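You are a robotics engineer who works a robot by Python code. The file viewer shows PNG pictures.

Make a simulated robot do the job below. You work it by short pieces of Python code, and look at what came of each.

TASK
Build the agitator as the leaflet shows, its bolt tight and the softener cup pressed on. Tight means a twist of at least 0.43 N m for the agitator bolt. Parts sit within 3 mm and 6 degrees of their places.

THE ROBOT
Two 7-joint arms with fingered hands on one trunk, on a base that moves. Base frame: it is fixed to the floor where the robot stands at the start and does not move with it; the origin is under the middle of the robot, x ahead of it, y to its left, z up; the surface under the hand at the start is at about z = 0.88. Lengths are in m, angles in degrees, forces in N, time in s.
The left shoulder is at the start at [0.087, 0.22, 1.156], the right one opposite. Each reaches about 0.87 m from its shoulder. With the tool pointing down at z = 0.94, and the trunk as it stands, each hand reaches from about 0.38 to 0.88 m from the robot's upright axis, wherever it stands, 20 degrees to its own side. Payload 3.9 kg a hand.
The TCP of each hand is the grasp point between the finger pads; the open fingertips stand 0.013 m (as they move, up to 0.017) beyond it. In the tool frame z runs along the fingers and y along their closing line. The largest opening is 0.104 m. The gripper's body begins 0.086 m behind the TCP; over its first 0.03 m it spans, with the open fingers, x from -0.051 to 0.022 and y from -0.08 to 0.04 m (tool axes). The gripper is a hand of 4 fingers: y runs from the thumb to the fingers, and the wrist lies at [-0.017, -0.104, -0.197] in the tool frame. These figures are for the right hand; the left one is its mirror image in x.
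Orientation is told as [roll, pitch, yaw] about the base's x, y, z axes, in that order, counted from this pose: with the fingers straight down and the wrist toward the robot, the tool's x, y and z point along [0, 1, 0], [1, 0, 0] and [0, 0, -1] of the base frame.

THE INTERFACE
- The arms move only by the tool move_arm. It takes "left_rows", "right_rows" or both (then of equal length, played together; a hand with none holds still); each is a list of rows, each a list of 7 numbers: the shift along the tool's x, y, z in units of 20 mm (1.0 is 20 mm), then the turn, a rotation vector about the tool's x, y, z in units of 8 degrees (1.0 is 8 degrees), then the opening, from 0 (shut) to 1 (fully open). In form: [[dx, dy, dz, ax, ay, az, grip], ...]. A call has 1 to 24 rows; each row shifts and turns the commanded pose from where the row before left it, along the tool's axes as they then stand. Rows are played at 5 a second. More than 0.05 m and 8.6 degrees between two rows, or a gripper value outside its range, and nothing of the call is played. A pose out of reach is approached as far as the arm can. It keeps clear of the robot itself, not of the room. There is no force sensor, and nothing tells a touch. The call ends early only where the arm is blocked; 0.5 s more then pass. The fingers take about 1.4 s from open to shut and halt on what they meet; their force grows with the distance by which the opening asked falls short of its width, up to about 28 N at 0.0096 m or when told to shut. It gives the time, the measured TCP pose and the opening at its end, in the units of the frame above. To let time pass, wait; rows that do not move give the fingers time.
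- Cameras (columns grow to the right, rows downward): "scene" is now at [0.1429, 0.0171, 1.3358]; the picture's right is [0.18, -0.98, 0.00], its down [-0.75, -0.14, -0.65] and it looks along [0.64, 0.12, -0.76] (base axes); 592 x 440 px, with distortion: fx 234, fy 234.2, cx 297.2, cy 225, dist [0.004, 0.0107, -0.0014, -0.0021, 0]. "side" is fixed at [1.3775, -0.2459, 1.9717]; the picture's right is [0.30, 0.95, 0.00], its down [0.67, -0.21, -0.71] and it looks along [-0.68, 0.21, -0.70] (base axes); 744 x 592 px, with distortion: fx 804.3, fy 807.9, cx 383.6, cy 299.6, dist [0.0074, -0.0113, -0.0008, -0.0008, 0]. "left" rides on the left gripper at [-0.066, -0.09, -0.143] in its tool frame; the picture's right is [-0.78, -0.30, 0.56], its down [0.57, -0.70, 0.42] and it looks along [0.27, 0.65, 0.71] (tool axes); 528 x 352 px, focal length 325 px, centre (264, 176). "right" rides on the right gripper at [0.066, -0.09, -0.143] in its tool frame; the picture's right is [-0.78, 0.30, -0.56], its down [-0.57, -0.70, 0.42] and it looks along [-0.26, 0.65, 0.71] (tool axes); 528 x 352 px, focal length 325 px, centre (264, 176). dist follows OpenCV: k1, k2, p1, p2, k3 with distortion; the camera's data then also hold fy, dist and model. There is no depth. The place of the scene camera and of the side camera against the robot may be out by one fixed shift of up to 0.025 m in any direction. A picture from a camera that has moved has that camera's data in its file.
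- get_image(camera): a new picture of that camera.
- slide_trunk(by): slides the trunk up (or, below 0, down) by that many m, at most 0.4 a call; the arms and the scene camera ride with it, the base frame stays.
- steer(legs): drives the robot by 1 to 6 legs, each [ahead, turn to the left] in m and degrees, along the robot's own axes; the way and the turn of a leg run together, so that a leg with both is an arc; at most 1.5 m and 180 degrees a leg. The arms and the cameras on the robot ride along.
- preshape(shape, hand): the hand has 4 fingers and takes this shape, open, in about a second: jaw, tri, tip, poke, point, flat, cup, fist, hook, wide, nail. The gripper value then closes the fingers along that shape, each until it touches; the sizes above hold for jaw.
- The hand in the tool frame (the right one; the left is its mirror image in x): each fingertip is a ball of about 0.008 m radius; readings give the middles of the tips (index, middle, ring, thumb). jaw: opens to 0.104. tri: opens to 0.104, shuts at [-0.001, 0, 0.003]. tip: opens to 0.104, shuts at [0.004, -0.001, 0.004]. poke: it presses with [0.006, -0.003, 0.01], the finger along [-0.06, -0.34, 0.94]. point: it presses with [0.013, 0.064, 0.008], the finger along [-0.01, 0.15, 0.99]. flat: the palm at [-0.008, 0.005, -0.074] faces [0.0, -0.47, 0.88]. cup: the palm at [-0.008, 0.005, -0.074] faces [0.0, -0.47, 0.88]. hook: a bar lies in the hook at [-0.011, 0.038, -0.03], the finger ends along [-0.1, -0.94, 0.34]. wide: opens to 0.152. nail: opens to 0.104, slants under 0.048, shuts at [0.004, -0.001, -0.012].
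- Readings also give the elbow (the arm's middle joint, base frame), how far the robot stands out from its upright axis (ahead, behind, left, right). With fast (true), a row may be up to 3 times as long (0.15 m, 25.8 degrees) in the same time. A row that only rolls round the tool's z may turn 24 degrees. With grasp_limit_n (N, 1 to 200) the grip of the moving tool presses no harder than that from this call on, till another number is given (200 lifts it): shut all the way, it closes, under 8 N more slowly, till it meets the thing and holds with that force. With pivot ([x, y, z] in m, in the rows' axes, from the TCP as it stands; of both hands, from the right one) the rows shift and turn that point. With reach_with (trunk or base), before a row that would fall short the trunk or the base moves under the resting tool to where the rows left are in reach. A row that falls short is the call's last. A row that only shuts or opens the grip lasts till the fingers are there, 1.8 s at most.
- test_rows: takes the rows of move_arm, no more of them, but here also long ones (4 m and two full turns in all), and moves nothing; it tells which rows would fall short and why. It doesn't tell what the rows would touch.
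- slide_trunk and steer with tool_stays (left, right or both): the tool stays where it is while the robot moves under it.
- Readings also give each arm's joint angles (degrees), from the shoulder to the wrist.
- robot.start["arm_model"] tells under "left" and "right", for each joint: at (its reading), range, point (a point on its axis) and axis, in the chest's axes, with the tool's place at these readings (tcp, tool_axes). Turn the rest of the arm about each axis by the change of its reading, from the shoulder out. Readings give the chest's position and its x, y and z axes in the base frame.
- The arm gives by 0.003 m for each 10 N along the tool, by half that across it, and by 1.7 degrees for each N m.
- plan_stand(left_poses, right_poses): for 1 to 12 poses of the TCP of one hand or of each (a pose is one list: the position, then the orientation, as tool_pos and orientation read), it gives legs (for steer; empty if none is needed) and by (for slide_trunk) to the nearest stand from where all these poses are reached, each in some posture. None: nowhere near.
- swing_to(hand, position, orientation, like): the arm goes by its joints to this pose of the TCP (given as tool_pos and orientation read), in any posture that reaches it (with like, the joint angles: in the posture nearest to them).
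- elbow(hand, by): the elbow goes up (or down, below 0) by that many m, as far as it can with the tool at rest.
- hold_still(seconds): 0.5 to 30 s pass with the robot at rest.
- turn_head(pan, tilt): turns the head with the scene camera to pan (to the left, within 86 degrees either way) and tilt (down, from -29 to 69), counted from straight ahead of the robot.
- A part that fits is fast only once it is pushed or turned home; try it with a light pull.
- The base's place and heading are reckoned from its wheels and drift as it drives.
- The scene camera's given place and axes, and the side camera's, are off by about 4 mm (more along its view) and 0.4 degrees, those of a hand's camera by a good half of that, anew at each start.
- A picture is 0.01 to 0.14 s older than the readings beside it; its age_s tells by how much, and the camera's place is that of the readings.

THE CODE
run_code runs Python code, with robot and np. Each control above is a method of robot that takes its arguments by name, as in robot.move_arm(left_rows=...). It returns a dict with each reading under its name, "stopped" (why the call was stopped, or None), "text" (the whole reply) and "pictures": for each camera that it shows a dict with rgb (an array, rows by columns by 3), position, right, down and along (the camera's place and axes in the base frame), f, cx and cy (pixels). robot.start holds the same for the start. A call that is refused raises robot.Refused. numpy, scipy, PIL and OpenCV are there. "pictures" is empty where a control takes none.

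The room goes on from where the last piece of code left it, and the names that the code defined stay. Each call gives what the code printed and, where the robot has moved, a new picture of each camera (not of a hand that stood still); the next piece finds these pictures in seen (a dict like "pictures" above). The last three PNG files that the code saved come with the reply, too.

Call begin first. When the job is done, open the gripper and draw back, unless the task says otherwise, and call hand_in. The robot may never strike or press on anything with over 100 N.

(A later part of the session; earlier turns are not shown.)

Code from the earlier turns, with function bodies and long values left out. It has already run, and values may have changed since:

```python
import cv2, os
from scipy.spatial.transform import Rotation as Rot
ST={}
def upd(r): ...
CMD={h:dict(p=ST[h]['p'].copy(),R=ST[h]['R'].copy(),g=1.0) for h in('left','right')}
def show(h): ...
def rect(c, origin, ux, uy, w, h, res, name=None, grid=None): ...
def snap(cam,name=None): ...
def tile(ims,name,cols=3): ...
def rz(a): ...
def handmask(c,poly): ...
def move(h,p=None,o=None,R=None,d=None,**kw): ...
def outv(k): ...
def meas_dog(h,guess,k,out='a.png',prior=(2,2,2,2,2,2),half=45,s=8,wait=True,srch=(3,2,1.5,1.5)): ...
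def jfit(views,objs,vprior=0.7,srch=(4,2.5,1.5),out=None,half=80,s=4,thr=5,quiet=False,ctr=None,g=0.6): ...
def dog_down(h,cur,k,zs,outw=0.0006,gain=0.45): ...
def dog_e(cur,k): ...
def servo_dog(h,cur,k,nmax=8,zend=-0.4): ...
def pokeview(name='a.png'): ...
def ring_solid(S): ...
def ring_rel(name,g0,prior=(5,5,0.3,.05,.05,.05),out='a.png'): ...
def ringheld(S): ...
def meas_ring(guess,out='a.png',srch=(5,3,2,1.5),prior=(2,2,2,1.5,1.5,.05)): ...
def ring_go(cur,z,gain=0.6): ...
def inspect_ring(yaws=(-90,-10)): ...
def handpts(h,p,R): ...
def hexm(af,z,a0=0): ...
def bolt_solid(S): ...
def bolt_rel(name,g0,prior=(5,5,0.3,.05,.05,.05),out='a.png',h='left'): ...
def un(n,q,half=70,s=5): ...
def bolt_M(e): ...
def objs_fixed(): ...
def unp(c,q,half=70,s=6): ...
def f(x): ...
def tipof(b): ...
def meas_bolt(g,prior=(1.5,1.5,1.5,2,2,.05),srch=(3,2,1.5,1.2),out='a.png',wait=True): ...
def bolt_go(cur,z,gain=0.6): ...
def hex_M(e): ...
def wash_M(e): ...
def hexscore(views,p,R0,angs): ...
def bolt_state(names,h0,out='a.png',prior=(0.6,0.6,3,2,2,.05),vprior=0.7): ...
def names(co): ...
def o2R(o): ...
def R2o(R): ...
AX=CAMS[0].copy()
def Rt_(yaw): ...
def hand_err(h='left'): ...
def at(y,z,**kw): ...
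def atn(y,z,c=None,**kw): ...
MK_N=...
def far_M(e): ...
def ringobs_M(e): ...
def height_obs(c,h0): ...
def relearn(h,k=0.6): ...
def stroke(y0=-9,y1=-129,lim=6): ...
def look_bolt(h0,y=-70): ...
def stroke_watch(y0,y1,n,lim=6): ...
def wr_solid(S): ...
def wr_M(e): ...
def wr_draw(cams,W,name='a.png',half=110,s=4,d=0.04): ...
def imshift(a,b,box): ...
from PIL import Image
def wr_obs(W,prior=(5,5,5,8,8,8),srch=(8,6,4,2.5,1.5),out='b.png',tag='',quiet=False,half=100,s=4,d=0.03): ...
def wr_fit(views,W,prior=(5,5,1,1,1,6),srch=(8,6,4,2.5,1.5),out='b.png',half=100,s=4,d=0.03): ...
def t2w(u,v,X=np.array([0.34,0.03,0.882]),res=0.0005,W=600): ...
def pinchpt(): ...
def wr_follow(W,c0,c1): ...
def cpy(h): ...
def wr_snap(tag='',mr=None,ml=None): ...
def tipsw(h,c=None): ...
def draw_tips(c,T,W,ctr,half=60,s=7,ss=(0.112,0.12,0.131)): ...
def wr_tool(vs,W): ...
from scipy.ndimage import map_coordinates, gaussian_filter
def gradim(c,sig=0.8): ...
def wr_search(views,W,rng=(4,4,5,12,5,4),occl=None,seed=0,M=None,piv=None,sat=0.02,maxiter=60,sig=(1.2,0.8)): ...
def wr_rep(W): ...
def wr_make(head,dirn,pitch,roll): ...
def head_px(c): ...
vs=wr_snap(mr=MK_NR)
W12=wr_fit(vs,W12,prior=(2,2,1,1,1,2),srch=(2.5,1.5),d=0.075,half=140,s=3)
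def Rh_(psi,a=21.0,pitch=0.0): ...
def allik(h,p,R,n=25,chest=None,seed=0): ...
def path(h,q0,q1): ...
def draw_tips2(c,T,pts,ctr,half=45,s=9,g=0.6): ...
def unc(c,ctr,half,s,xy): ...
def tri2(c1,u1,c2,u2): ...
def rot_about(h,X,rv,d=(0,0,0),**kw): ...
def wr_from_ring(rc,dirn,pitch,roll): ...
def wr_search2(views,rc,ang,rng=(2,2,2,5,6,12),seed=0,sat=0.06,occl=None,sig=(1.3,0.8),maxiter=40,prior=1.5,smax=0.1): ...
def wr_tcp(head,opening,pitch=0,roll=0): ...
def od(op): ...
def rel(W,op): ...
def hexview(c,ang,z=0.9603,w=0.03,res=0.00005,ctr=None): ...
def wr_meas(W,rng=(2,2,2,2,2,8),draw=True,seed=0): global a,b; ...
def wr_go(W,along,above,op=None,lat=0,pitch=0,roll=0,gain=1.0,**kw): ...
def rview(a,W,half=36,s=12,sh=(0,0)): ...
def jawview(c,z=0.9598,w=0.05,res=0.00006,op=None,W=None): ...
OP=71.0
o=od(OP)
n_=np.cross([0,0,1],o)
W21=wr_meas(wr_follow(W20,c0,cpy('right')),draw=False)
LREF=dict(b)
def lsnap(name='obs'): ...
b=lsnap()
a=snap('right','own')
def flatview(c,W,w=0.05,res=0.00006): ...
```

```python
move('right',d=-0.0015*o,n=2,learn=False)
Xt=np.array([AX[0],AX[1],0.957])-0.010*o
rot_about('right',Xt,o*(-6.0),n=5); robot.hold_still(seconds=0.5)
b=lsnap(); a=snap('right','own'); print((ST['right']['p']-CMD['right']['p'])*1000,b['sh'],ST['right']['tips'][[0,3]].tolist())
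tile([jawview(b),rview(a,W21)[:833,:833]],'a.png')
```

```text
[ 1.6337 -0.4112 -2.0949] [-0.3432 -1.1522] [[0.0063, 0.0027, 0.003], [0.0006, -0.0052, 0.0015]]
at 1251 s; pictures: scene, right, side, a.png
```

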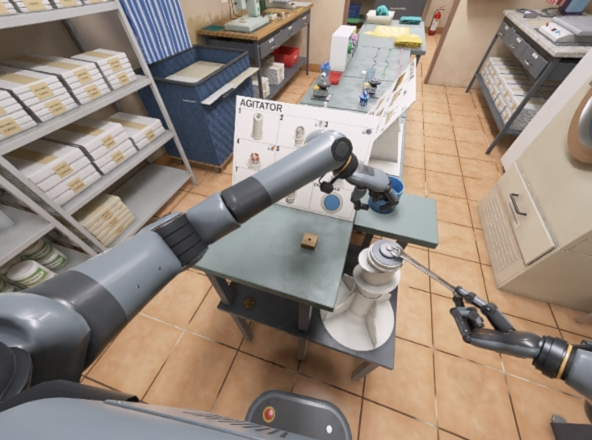

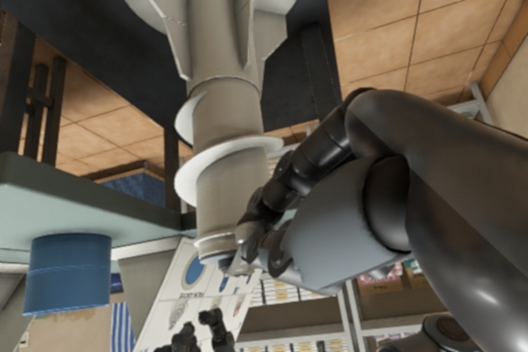

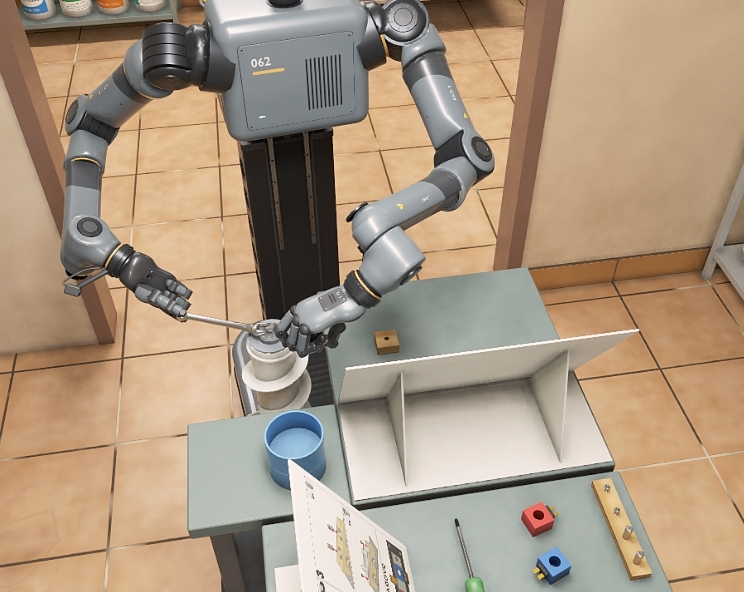

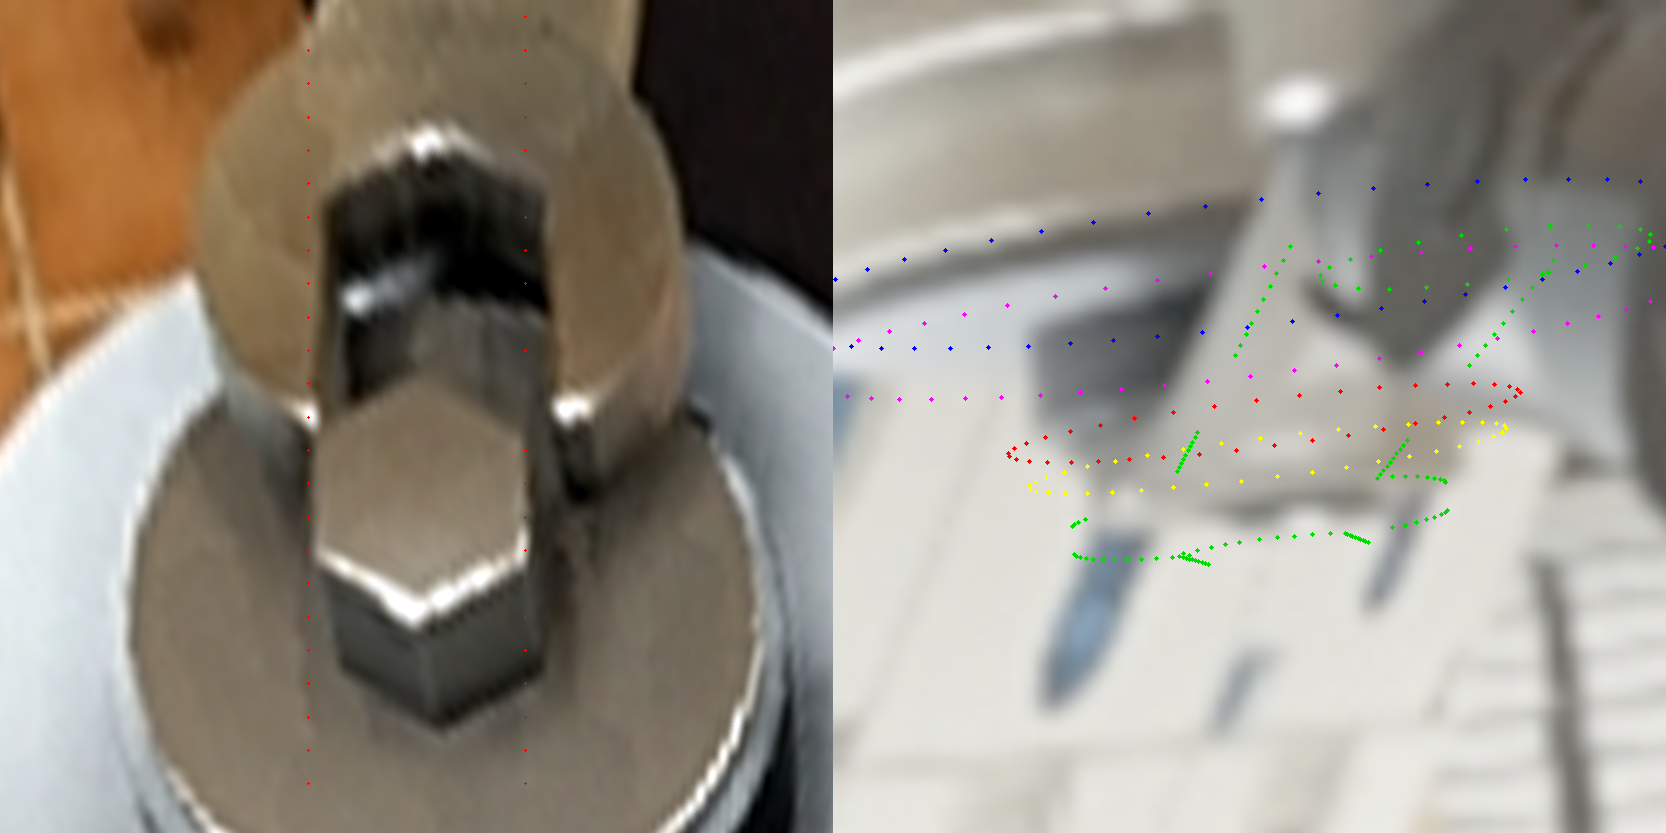

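```python
move('right',d=-0.0014*n_+0.002*o,n=4,learn=False); robot.hold_still(seconds=0.5)
b1_=lsnap()
move('right',d=0.003*o,n=4,learn=False); robot.hold_still(seconds=0.5)
b=lsnap(); a=snap('right','own'); print((ST['right']['p']-CMD['right']['p'])*1000,b['sh'],ST['right']['tips'][[0,3]].tolist())
tile([jawview(b1_),jawview(b)],'a.png')
```

```text
[ 0.0821  0.117  -1.0949] [-0.3361 -1.1528] [[0.0063, 0.0027, 0.003], [-0.0012, -0.005, 0.0018]]
at 1254 s; pictures: scene, right, side, a.png
```

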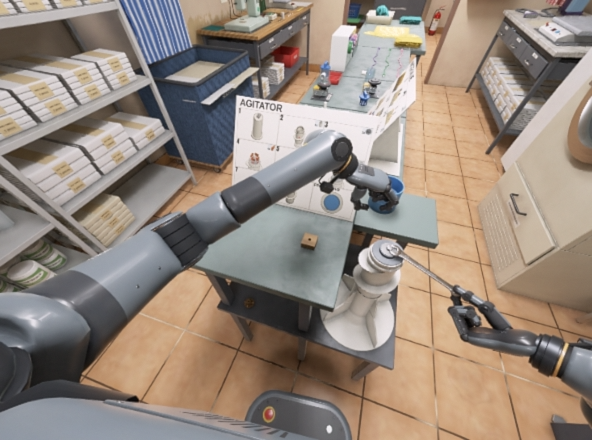

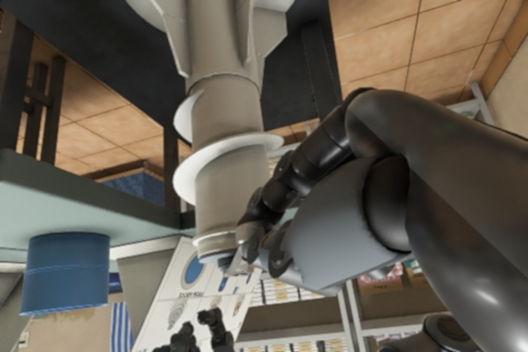

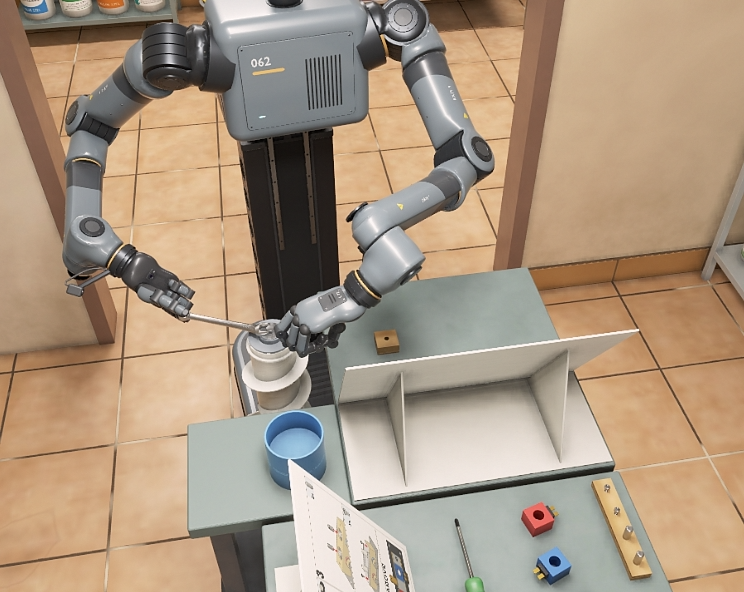

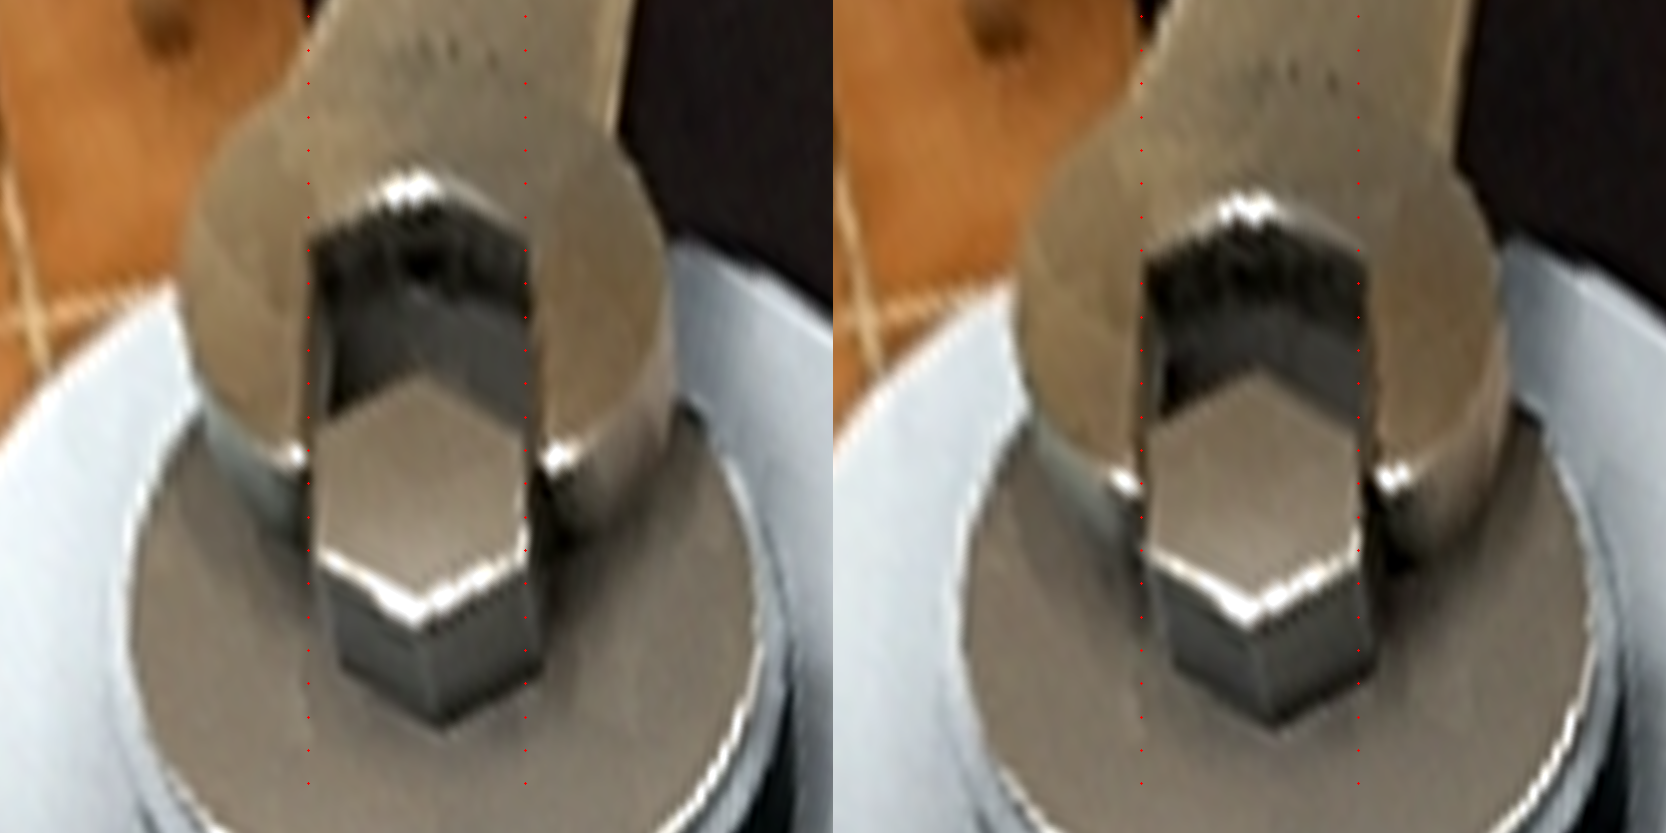

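```python
move('right',d=0.005*o,n=5,learn=False); robot.hold_still(seconds=0.5)
b1_=lsnap(); e1=(ST['right']['p']-CMD['right']['p'])*1000; print(e1)
if e1@o>-2.5:
    move('right',d=0.004*o,n=4,learn=False); robot.hold_still(seconds=0.5)
b=lsnap(); a=snap('right','own'); print((ST['right']['p']-CMD['right']['p'])*1000,b['sh'],ST['right']['tips'][[0,3]].tolist())
tile([jawview(b1_),jawview(b)],'a.png')
```

```text
[-0.9457 -1.0106 -1.7949]
[ 0.352  -0.6927 -1.3949] [-0.1877  0.0474] [[0.0063, 0.0027, 0.003], [-0.0012, -0.005, 0.0018]]
at 1257 s; pictures: scene, right, side, a.png
```

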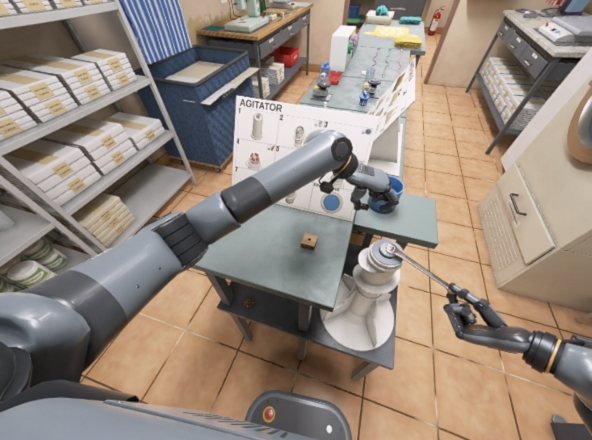

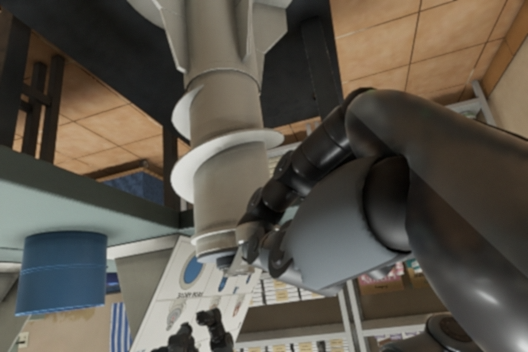

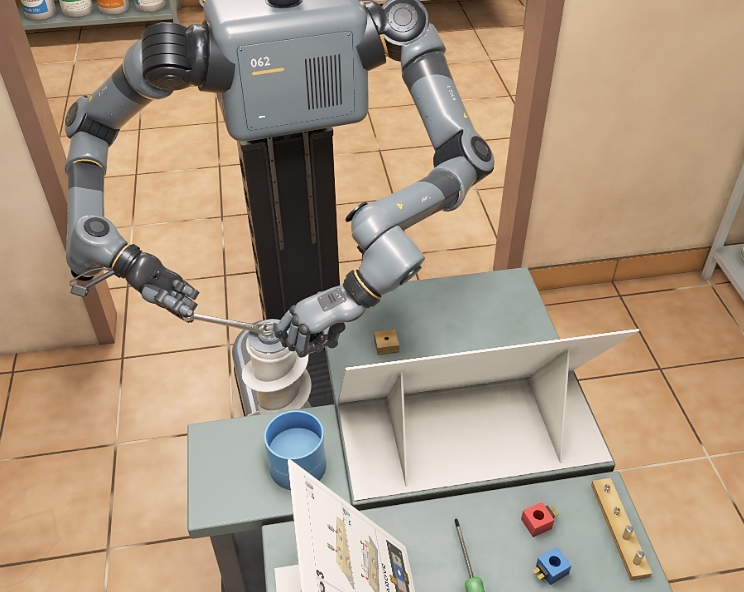

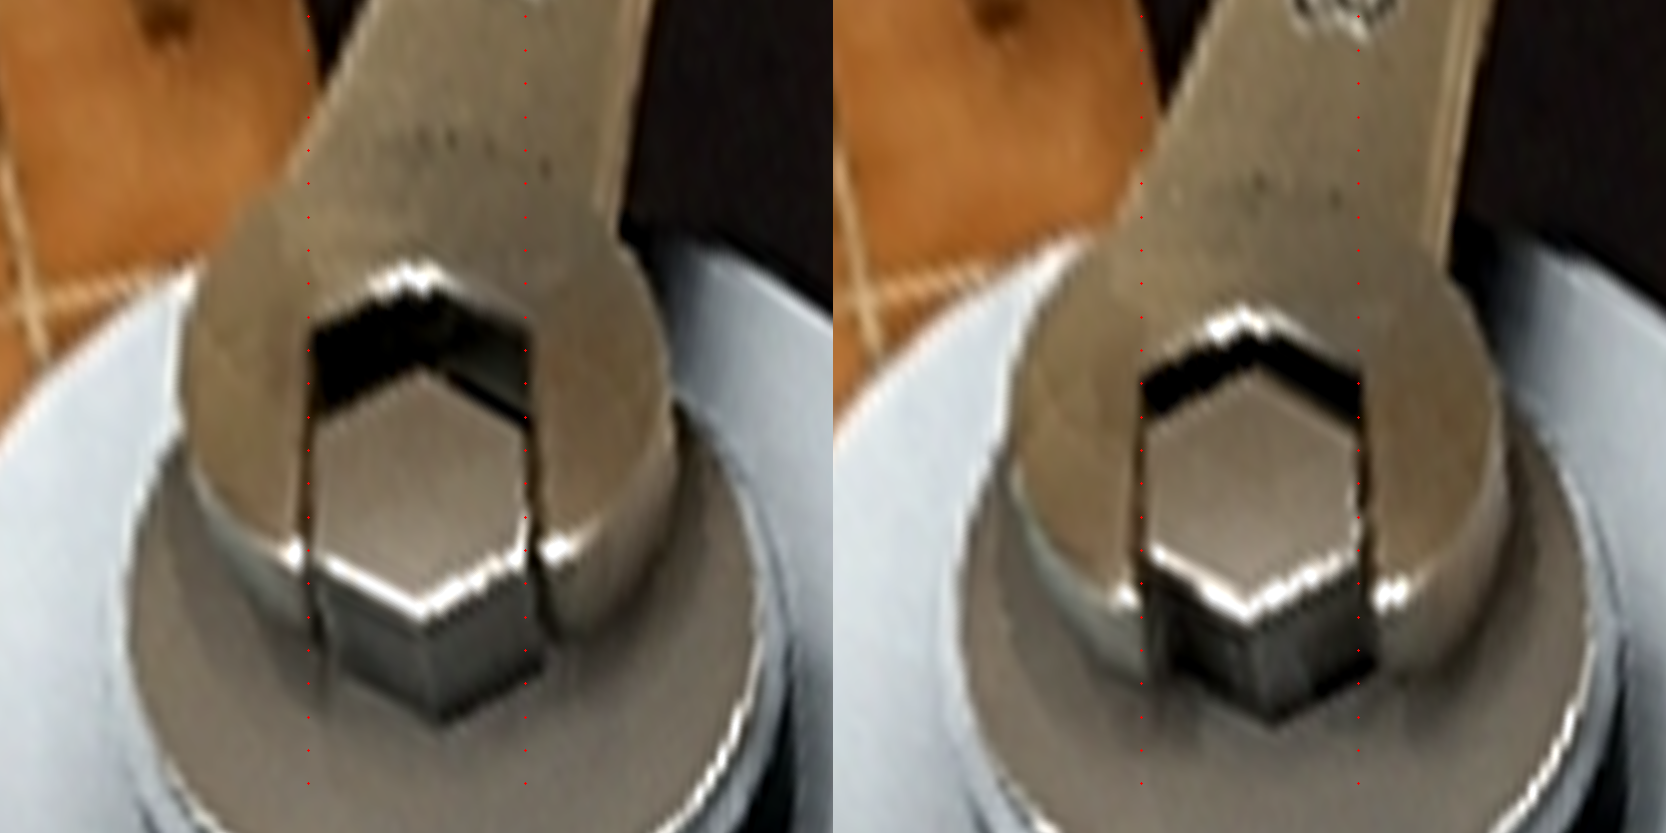

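```python
move('right',d=0.0032*o,n=4,learn=False); robot.hold_still(seconds=0.5)
b=lsnap(); a=snap('right','own'); print((ST['right']['p']-CMD['right']['p'])*1000,b['sh'],ST['right']['tips'][[0,3]].tolist())
A0=np.array([AX[0],AX[1],0.9585])
def hview(c,op,res=0.0001):
    u=-od(op-14.7); v=np.cross([0,0,1],u); return rect(c,A0+u*0.04,u,-v,0.12,0.05,res)
def handle_angle(c,op,dbg=False):
    res=0.0001; im=hview(c,op,res).astype(np.float32); H,Wd=im.shape[:2]; ss=(np.arange(Wd)-Wd/2)*res+0.04; out=[]
    ok=(im.sum(2)>0).all(0)
    for s0 in np.arange(0.036,0.085,0.004):
        m=(ss>=s0-0.002)&(ss<s0+0.002)
        if not ok[m].all(): break
        pr=gaussian_filter(im[:,m].mean(1),(2,0)); g=np.linalg.norm(np.gradient(pr,axis=0),axis=1); t=-(np.arange(H)-H/2)*res
        e=[]
        for lo_,hi_ in ((0.0035,0.013),(-0.013,-0.0035)):
            k=np.where((t>lo_)&(t<hi_))[0]; i=k[g[k].argmax()]; w=g[i-4:i+5]**4; e.append((t[i-4:i+5]*w).sum()/w.sum())
        out.append((s0,e[0],e[1]))
    out=np.array(out)
    if dbg: print((out*1000).round(2).T)
    return out
E0=handle_angle(b,OP,True)
Image.fromarray(np.vstack([hview(b,OP),np.pad(jawview(b,res=0.0001),((0,0),(0,700),(0,0)))])).save('a.png')
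```

```text
[ 0.1102 -1.4183  0.2051] [-0.1881 -0.433 ] [[0.0063, 0.0027, 0.003], [-0.0012, -0.005, 0.0018]]
[[36.   40.   44.   48.   52.   56.   60.   64.   68.   72.   76.   80.   84.  ]
 [ 9.31  9.1   9.    8.7   8.67  8.44  8.29  3.61  3.42  3.59  3.73  3.64  3.52]
 [-6.4  -6.39 -6.4  -6.29 -6.34 -6.36 -6.23 -6.37 -4.01 -4.05 -3.9  -4.02 -5.07]]
at 1259 s; pictures: scene, right, side, a.png
```

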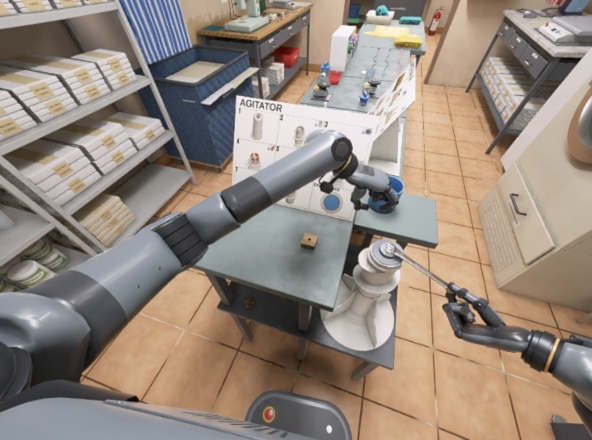

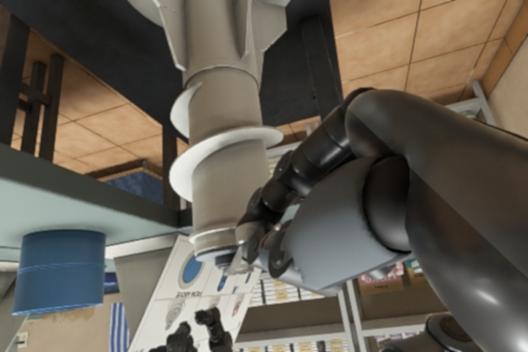

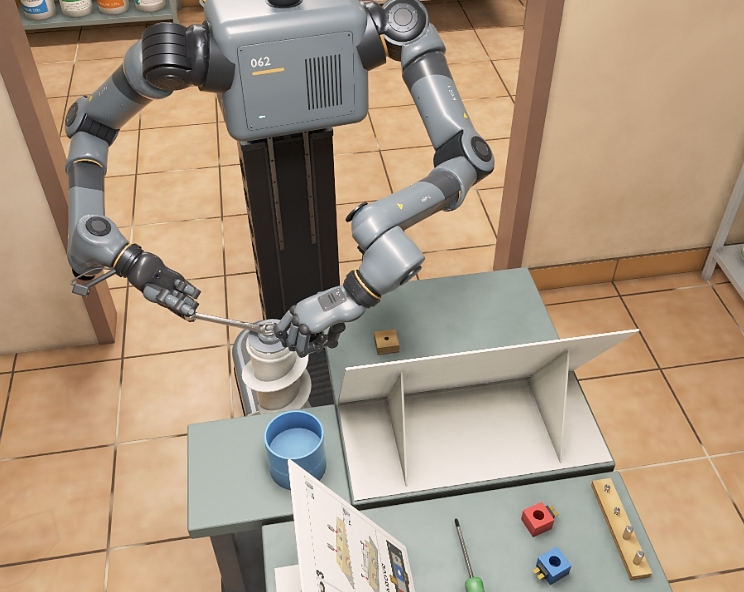

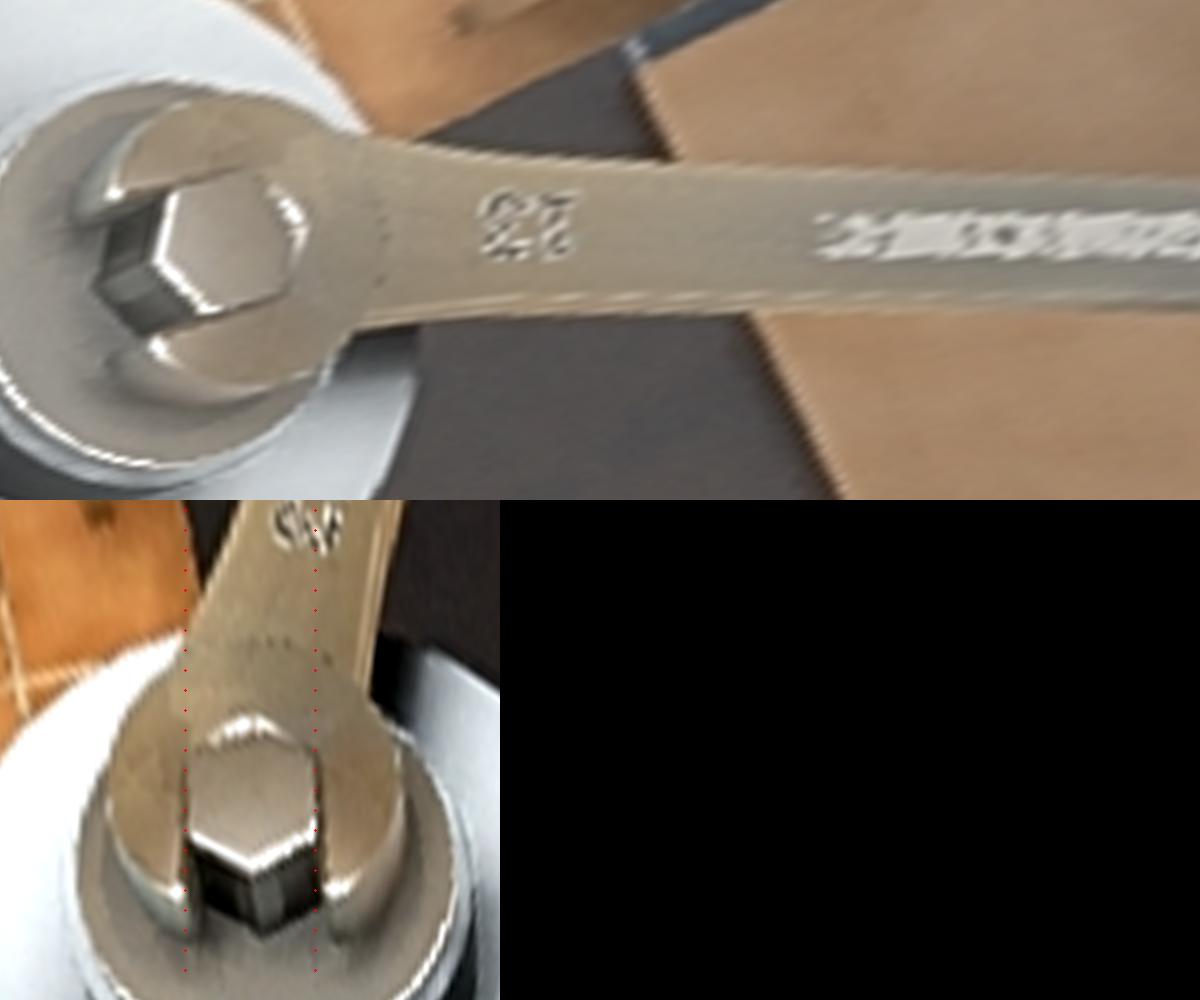

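```python
def text_lat(c,op):
    res=0.0001; im=hview(c,op,res).astype(np.float32); H,Wd=im.shape[:2]; ss=(np.arange(Wd)-Wd/2)*res+0.04
    ok=(im.sum(2)>0).all(0); m=(ss>0.066)&(ss<0.099)&ok
    pr=gaussian_filter(im[:,m,2].mean(1),2); t=-(np.arange(H)-H/2)*res
    k=np.where(np.abs(t)<0.009)[0]; i=k[pr[k].argmax()]; base=(pr[i-42]+pr[i+42])/2; w=np.clip(pr[i-42:i+43]-(base+0.35*(pr[i]-base)),0,None)
    return (t[i-42:i+43]*w).sum()/w.sum()/ss[m].mean()*151.2, pr[i]-base
LOG=[]; OPC=OP
def log_turn():
    global b
    b=lsnap(); lat,con=text_lat(b,OPC); tg=np.cross([0,0,1],-od(OPC-14.7)); e=(ST['right']['p']-CMD['right']['p'])*1000
    ea=np.degrees(Rot.from_matrix(ST['right']['R']@CMD['right']['R'].T).as_rotvec())
    LOG.append((OPC,lat,e@tg)); print('cmd %.1f  handle lag %.2f mm (contrast %d)  tcp lag %.1f  yaw err %.1f'%(OPC,lat,con,e@tg,ea[2]),ST['right']['tips'][[0,3]].tolist()); return lat
def turn(da,n=2):
    global OPC
    rot_about('right',A0,[0,0,da],n=n); OPC+=da; upd(robot.hold_still(seconds=0.5)); return log_turn()
L0=log_turn(); ims=[jawview(b,res=0.0001,op=71)]; b_start=b; sc0=snap('scene')
for i in range(10):
    L=turn(-0.7)
    if L-L0>3.0: break
ims.append(jawview(b,res=0.0001,op=71)); Image.fromarray(np.vstack([hview(b,OPC),np.pad(np.hstack(ims),((0,0),(0,200),(0,0)))])).save('a.png')
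```

```text
cmd 71.0  handle lag 2.89 mm (contrast 59)  tcp lag 0.9  yaw err 0.0 [[0.0063, 0.0027, 0.003], [-0.0012, -0.005, 0.0018]]
cmd 70.3  handle lag 2.35 mm (contrast 64)  tcp lag 1.3  yaw err 0.0 [[0.0063, 0.0027, 0.003], [-0.0012, -0.005, 0.0018]]
cmd 69.6  handle lag 2.38 mm (contrast 61)  tcp lag 1.2  yaw err 0.2 [[0.0063, 0.0027, 0.003], [-0.0012, -0.005, 0.0018]]
cmd 68.9  handle lag 2.39 mm (contrast 62)  tcp lag 0.9  yaw err 0.4 [[0.0063, 0.0027, 0.003], [-0.0012, -0.005, 0.0018]]
cmd 68.2  handle lag 2.37 mm (contrast 65)  tcp lag 1.0  yaw err -0.1 [[0.0063, 0.0027, 0.003], [-0.0012, -0.005, 0.0018]]
cmd 67.5  handle lag 2.95 mm (contrast 61)  tcp lag 1.2  yaw err -0.1 [[0.0063, 0.0027, 0.003], [-0.0012, -0.005, 0.0018]]
cmd 66.8  handle lag 4.08 mm (contrast 61)  tcp lag 1.5  yaw err 0.1 [[0.0063, 0.0027, 0.003], [-0.0012, -0.005, 0.0018]]
cmd 66.1  handle lag 3.80 mm (contrast 68)  tcp lag 2.5  yaw err 0.0 [[0.0063, 0.0027, 0.003], [-0.0012, -0.005, 0.0018]]
cmd 65.4  handle lag 4.17 mm (contrast 66)  tcp lag 2.8  yaw err 0.2 [[0.007, 0.0026, 0.0033], [-0.0012, -0.005, 0.0018]]
cmd 64.7  handle lag 3.40 mm (contrast 63)  tcp lag 1.5  yaw err 0.4 [[0.0069, 0.0023, 0.0031], [-0.0012, -0.005, 0.0018]]
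cmd 64.0  handle lag 3.68 mm (contrast 66)  tcp lag 2.8  yaw err 0.3 [[0.0069, 0.0023, 0.0031], [-0.0012, -0.005, 0.0018]]
at 1270 s; pictures: scene, right, side, a.png
```

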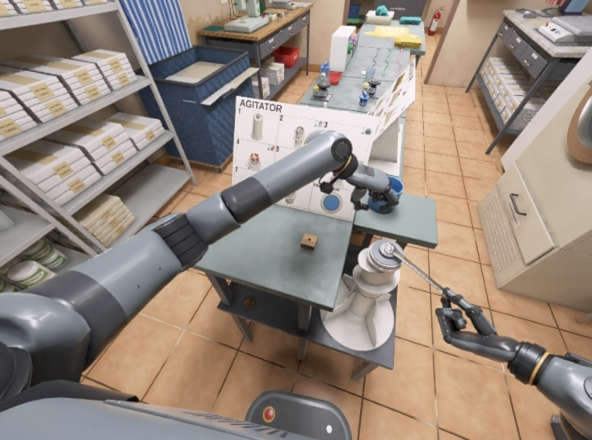

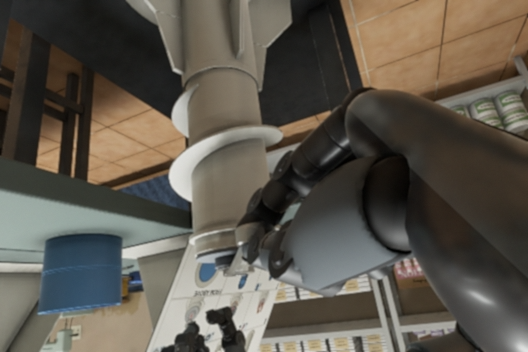

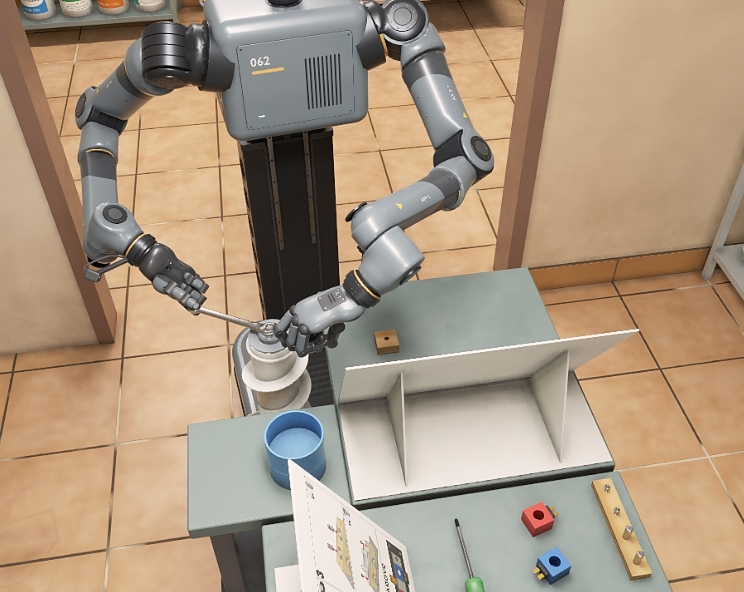

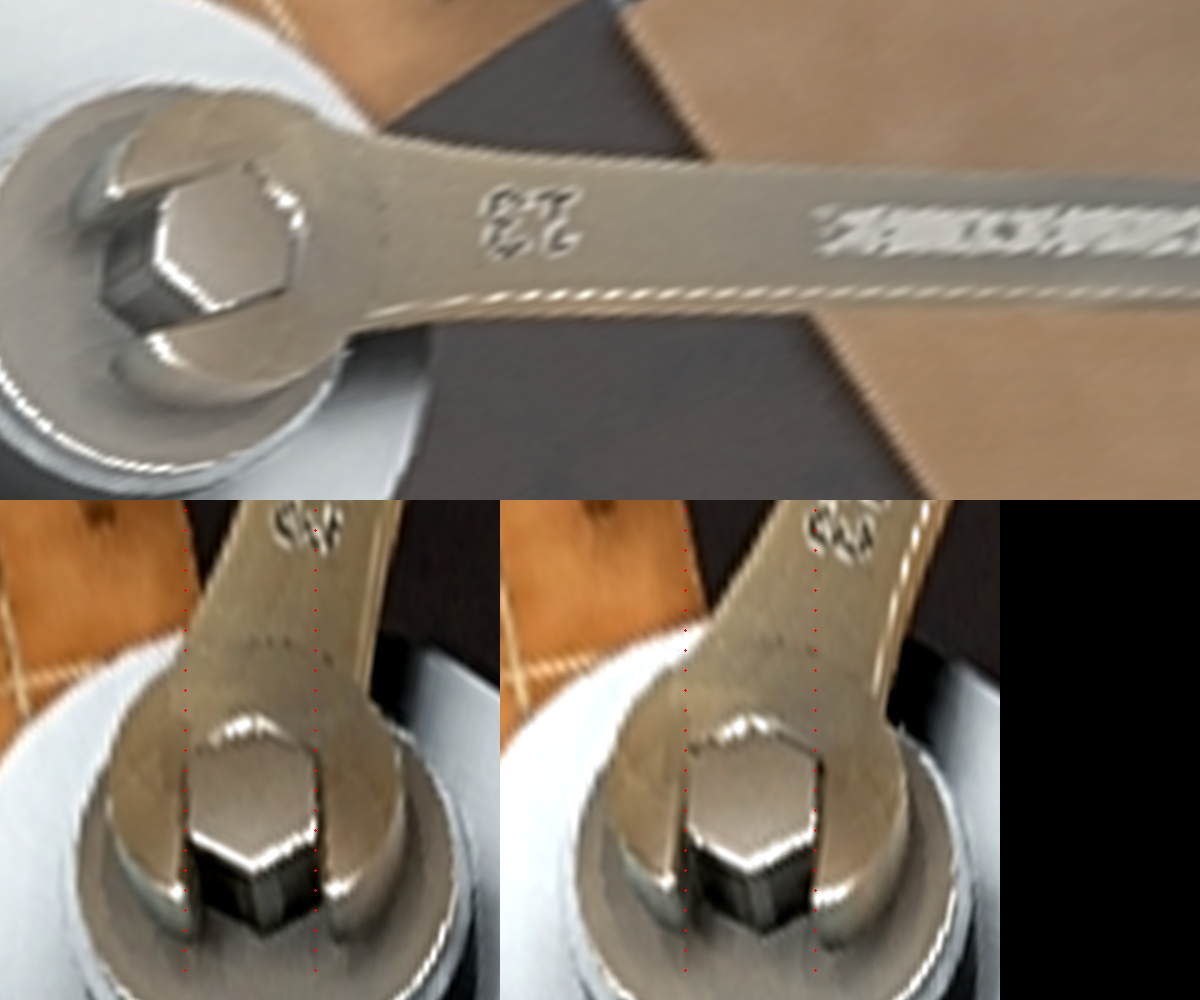

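```python
sc1=snap('scene')
A_=sc0['rgb'][230:360,310:420].astype(np.float32);B_=sc1['rgb'][230:360,310:420].astype(np.float32)
D_=np.clip(128+3*(B_/B_.mean()*A_.mean()-A_),0,255).astype(np.uint8)
up=lambda x,s: np.array(Image.fromarray(x.astype(np.uint8)).resize((x.shape[1]*s,x.shape[0]*s),Image.BICUBIC))
Image.fromarray(np.hstack([up(A_,5),up(B_,5),up(D_,5)])).save('a.png')
A_=b_start['rgb'][90:352,350:528].astype(np.float32);B_=b['rgb'][90:352,350:528].astype(np.float32)
D_=np.clip(128+3*(B_/B_.mean()*A_.mean()-A_),0,255).astype(np.uint8)
Image.fromarray(np.hstack([up(A_,3),up(B_,3),up(D_,3)])).save('b.png'); print(b_start['sh'],b['sh'])
```

```text
[-0.222  -0.3839] [0.0329 0.3259]
at 1270 s; pictures: a.png, b.png
```

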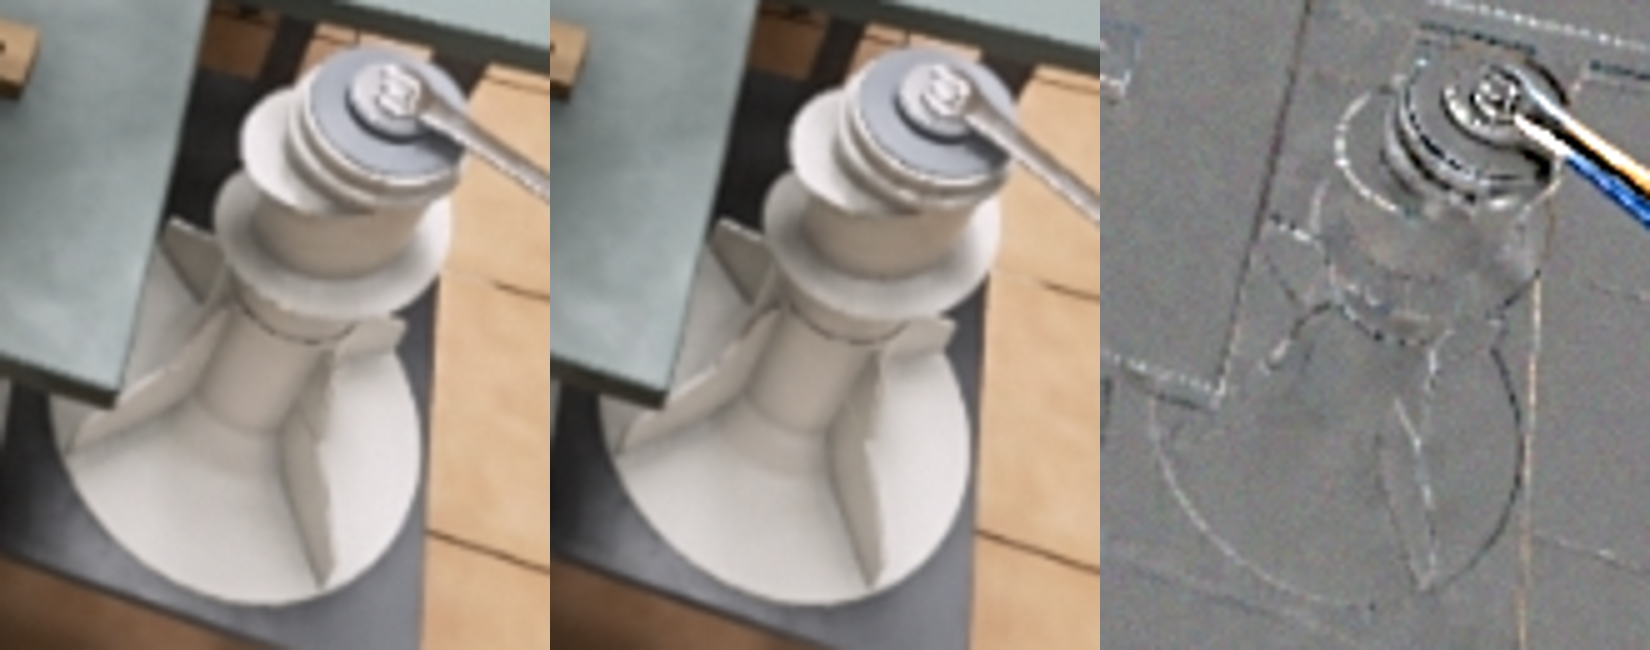

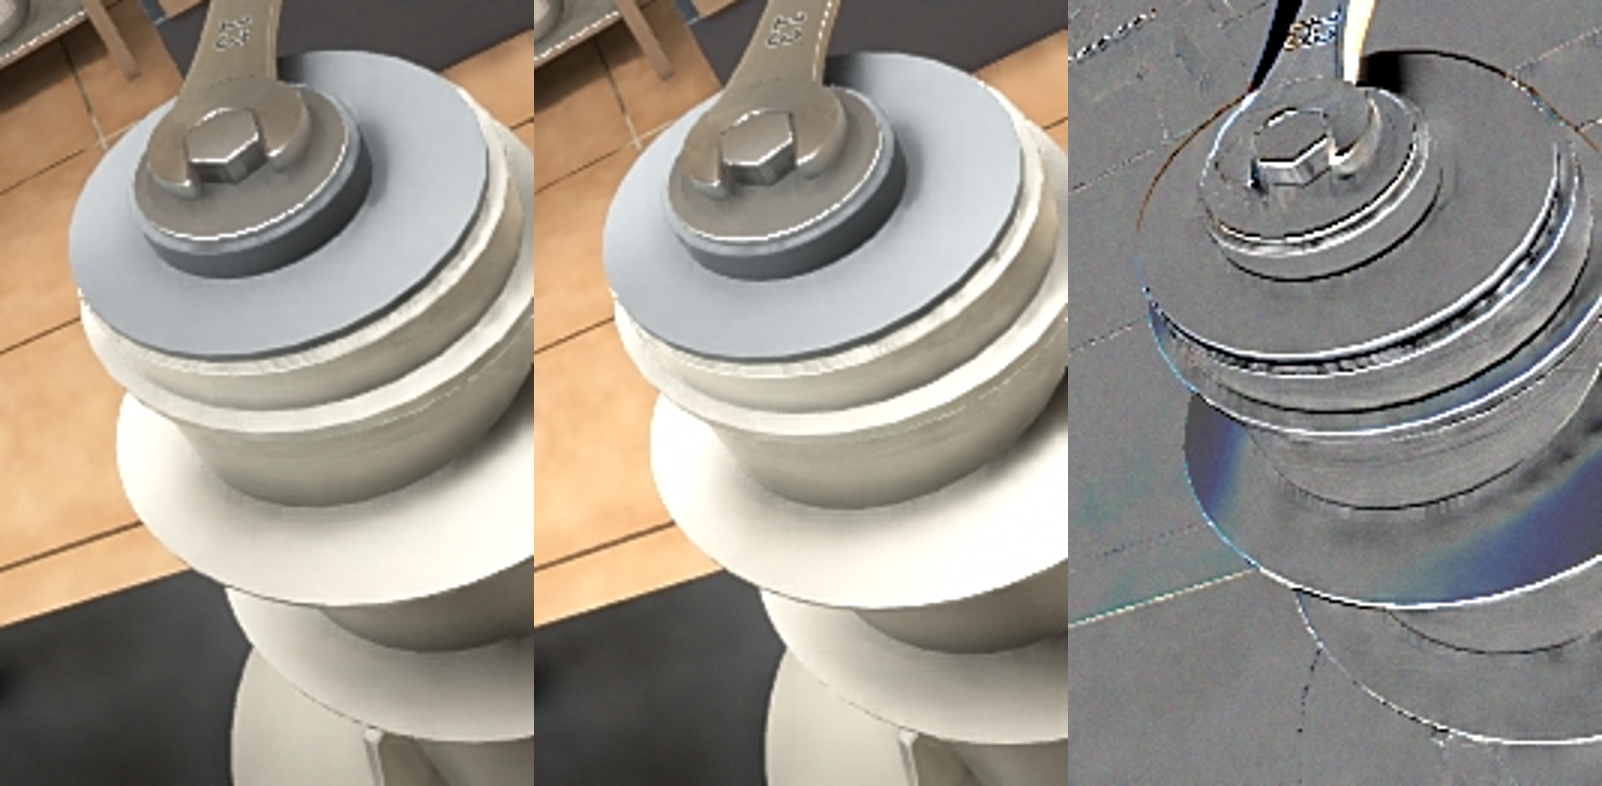

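```python
LB=2.37
for i in range(12):
    L=turn(-1.0)
    if L-LB>3.3: break
show('right')
Image.fromarray(np.vstack([hview(b,OPC),np.pad(np.hstack([ims[0],jawview(b,res=0.0001,op=71)]),((0,0),(0,200),(0,0)))])).save('a.png')
```

```text
cmd 63.0  handle lag 3.66 mm (contrast 70)  tcp lag 2.3  yaw err 0.0 [[0.0073, 0.0036, 0.0027], [-0.0013, -0.0038, 0.0023]]
cmd 62.0  handle lag 3.42 mm (contrast 64)  tcp lag 1.6  yaw err -0.2 [[0.0073, 0.0036, 0.0027], [-0.0007, -0.0046, 0.0019]]
cmd 61.0  handle lag 2.77 mm (contrast 66)  tcp lag 2.1  yaw err 0.1 [[0.0073, 0.0036, 0.0027], [-0.0007, -0.0046, 0.0019]]
cmd 60.0  handle lag 3.84 mm (contrast 64)  tcp lag 1.5  yaw err 0.3 [[0.0073, 0.0036, 0.0027], [-0.0007, -0.0046, 0.0019]]
cmd 59.0  handle lag 3.93 mm (contrast 69)  tcp lag 2.4  yaw err -0.1 [[0.0073, 0.0036, 0.0027], [-0.0007, -0.0046, 0.0019]]
cmd 58.0  handle lag 4.87 mm (contrast 67)  tcp lag 3.8  yaw err 0.3 [[0.0073, 0.0025, 0.0015], [-0.0012, -0.0043, 0.0009]]
cmd 57.0  handle lag -6.86 mm (contrast 69)  tcp lag 3.0  yaw err -0.0 [[0.0073, 0.0025, 0.0015], [-0.0014, -0.004, 0.0007]]
cmd 56.0  handle lag -7.27 mm (contrast 76)  tcp lag 2.4  yaw err -0.2 [[0.0073, 0.0025, 0.0015], [-0.0014, -0.004, 0.0007]]
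cmd 55.0  handle lag -7.25 mm (contrast 77)  tcp lag 3.2  yaw err -0.2 [[0.0073, 0.0025, 0.0015], [-0.0014, -0.004, 0.0007]]
cmd 54.0  handle lag -7.99 mm (contrast 90)  tcp lag 1.2  yaw err 0.1 [[0.0073, 0.0025, 0.0015], [-0.0014, -0.004, 0.0007]]
cmd 53.0  handle lag -8.68 mm (contrast 101)  tcp lag 2.6  yaw err -0.1 [[0.0073, 0.0025, 0.0015], [-0.0014, -0.004, 0.0007]]
cmd 52.0  handle lag -9.47 mm (contrast 110)  tcp lag 2.3  yaw err -0.1 [[0.0065, 0.0018, 0.0032], [-0.002, -0.0042, 0.0026]]
right p [ 0.2852 -0.2488  0.9519] o [-98.3  56.8  94. ] gap 0.0 q [-50.7, 29.4, 5.3, 128.2, -88.6, 33.5, -35.8] elb [-0.2505, -0.3432, 1.0797] t 1285.1
at 1285 s; pictures: scene, right, side, a.png
```

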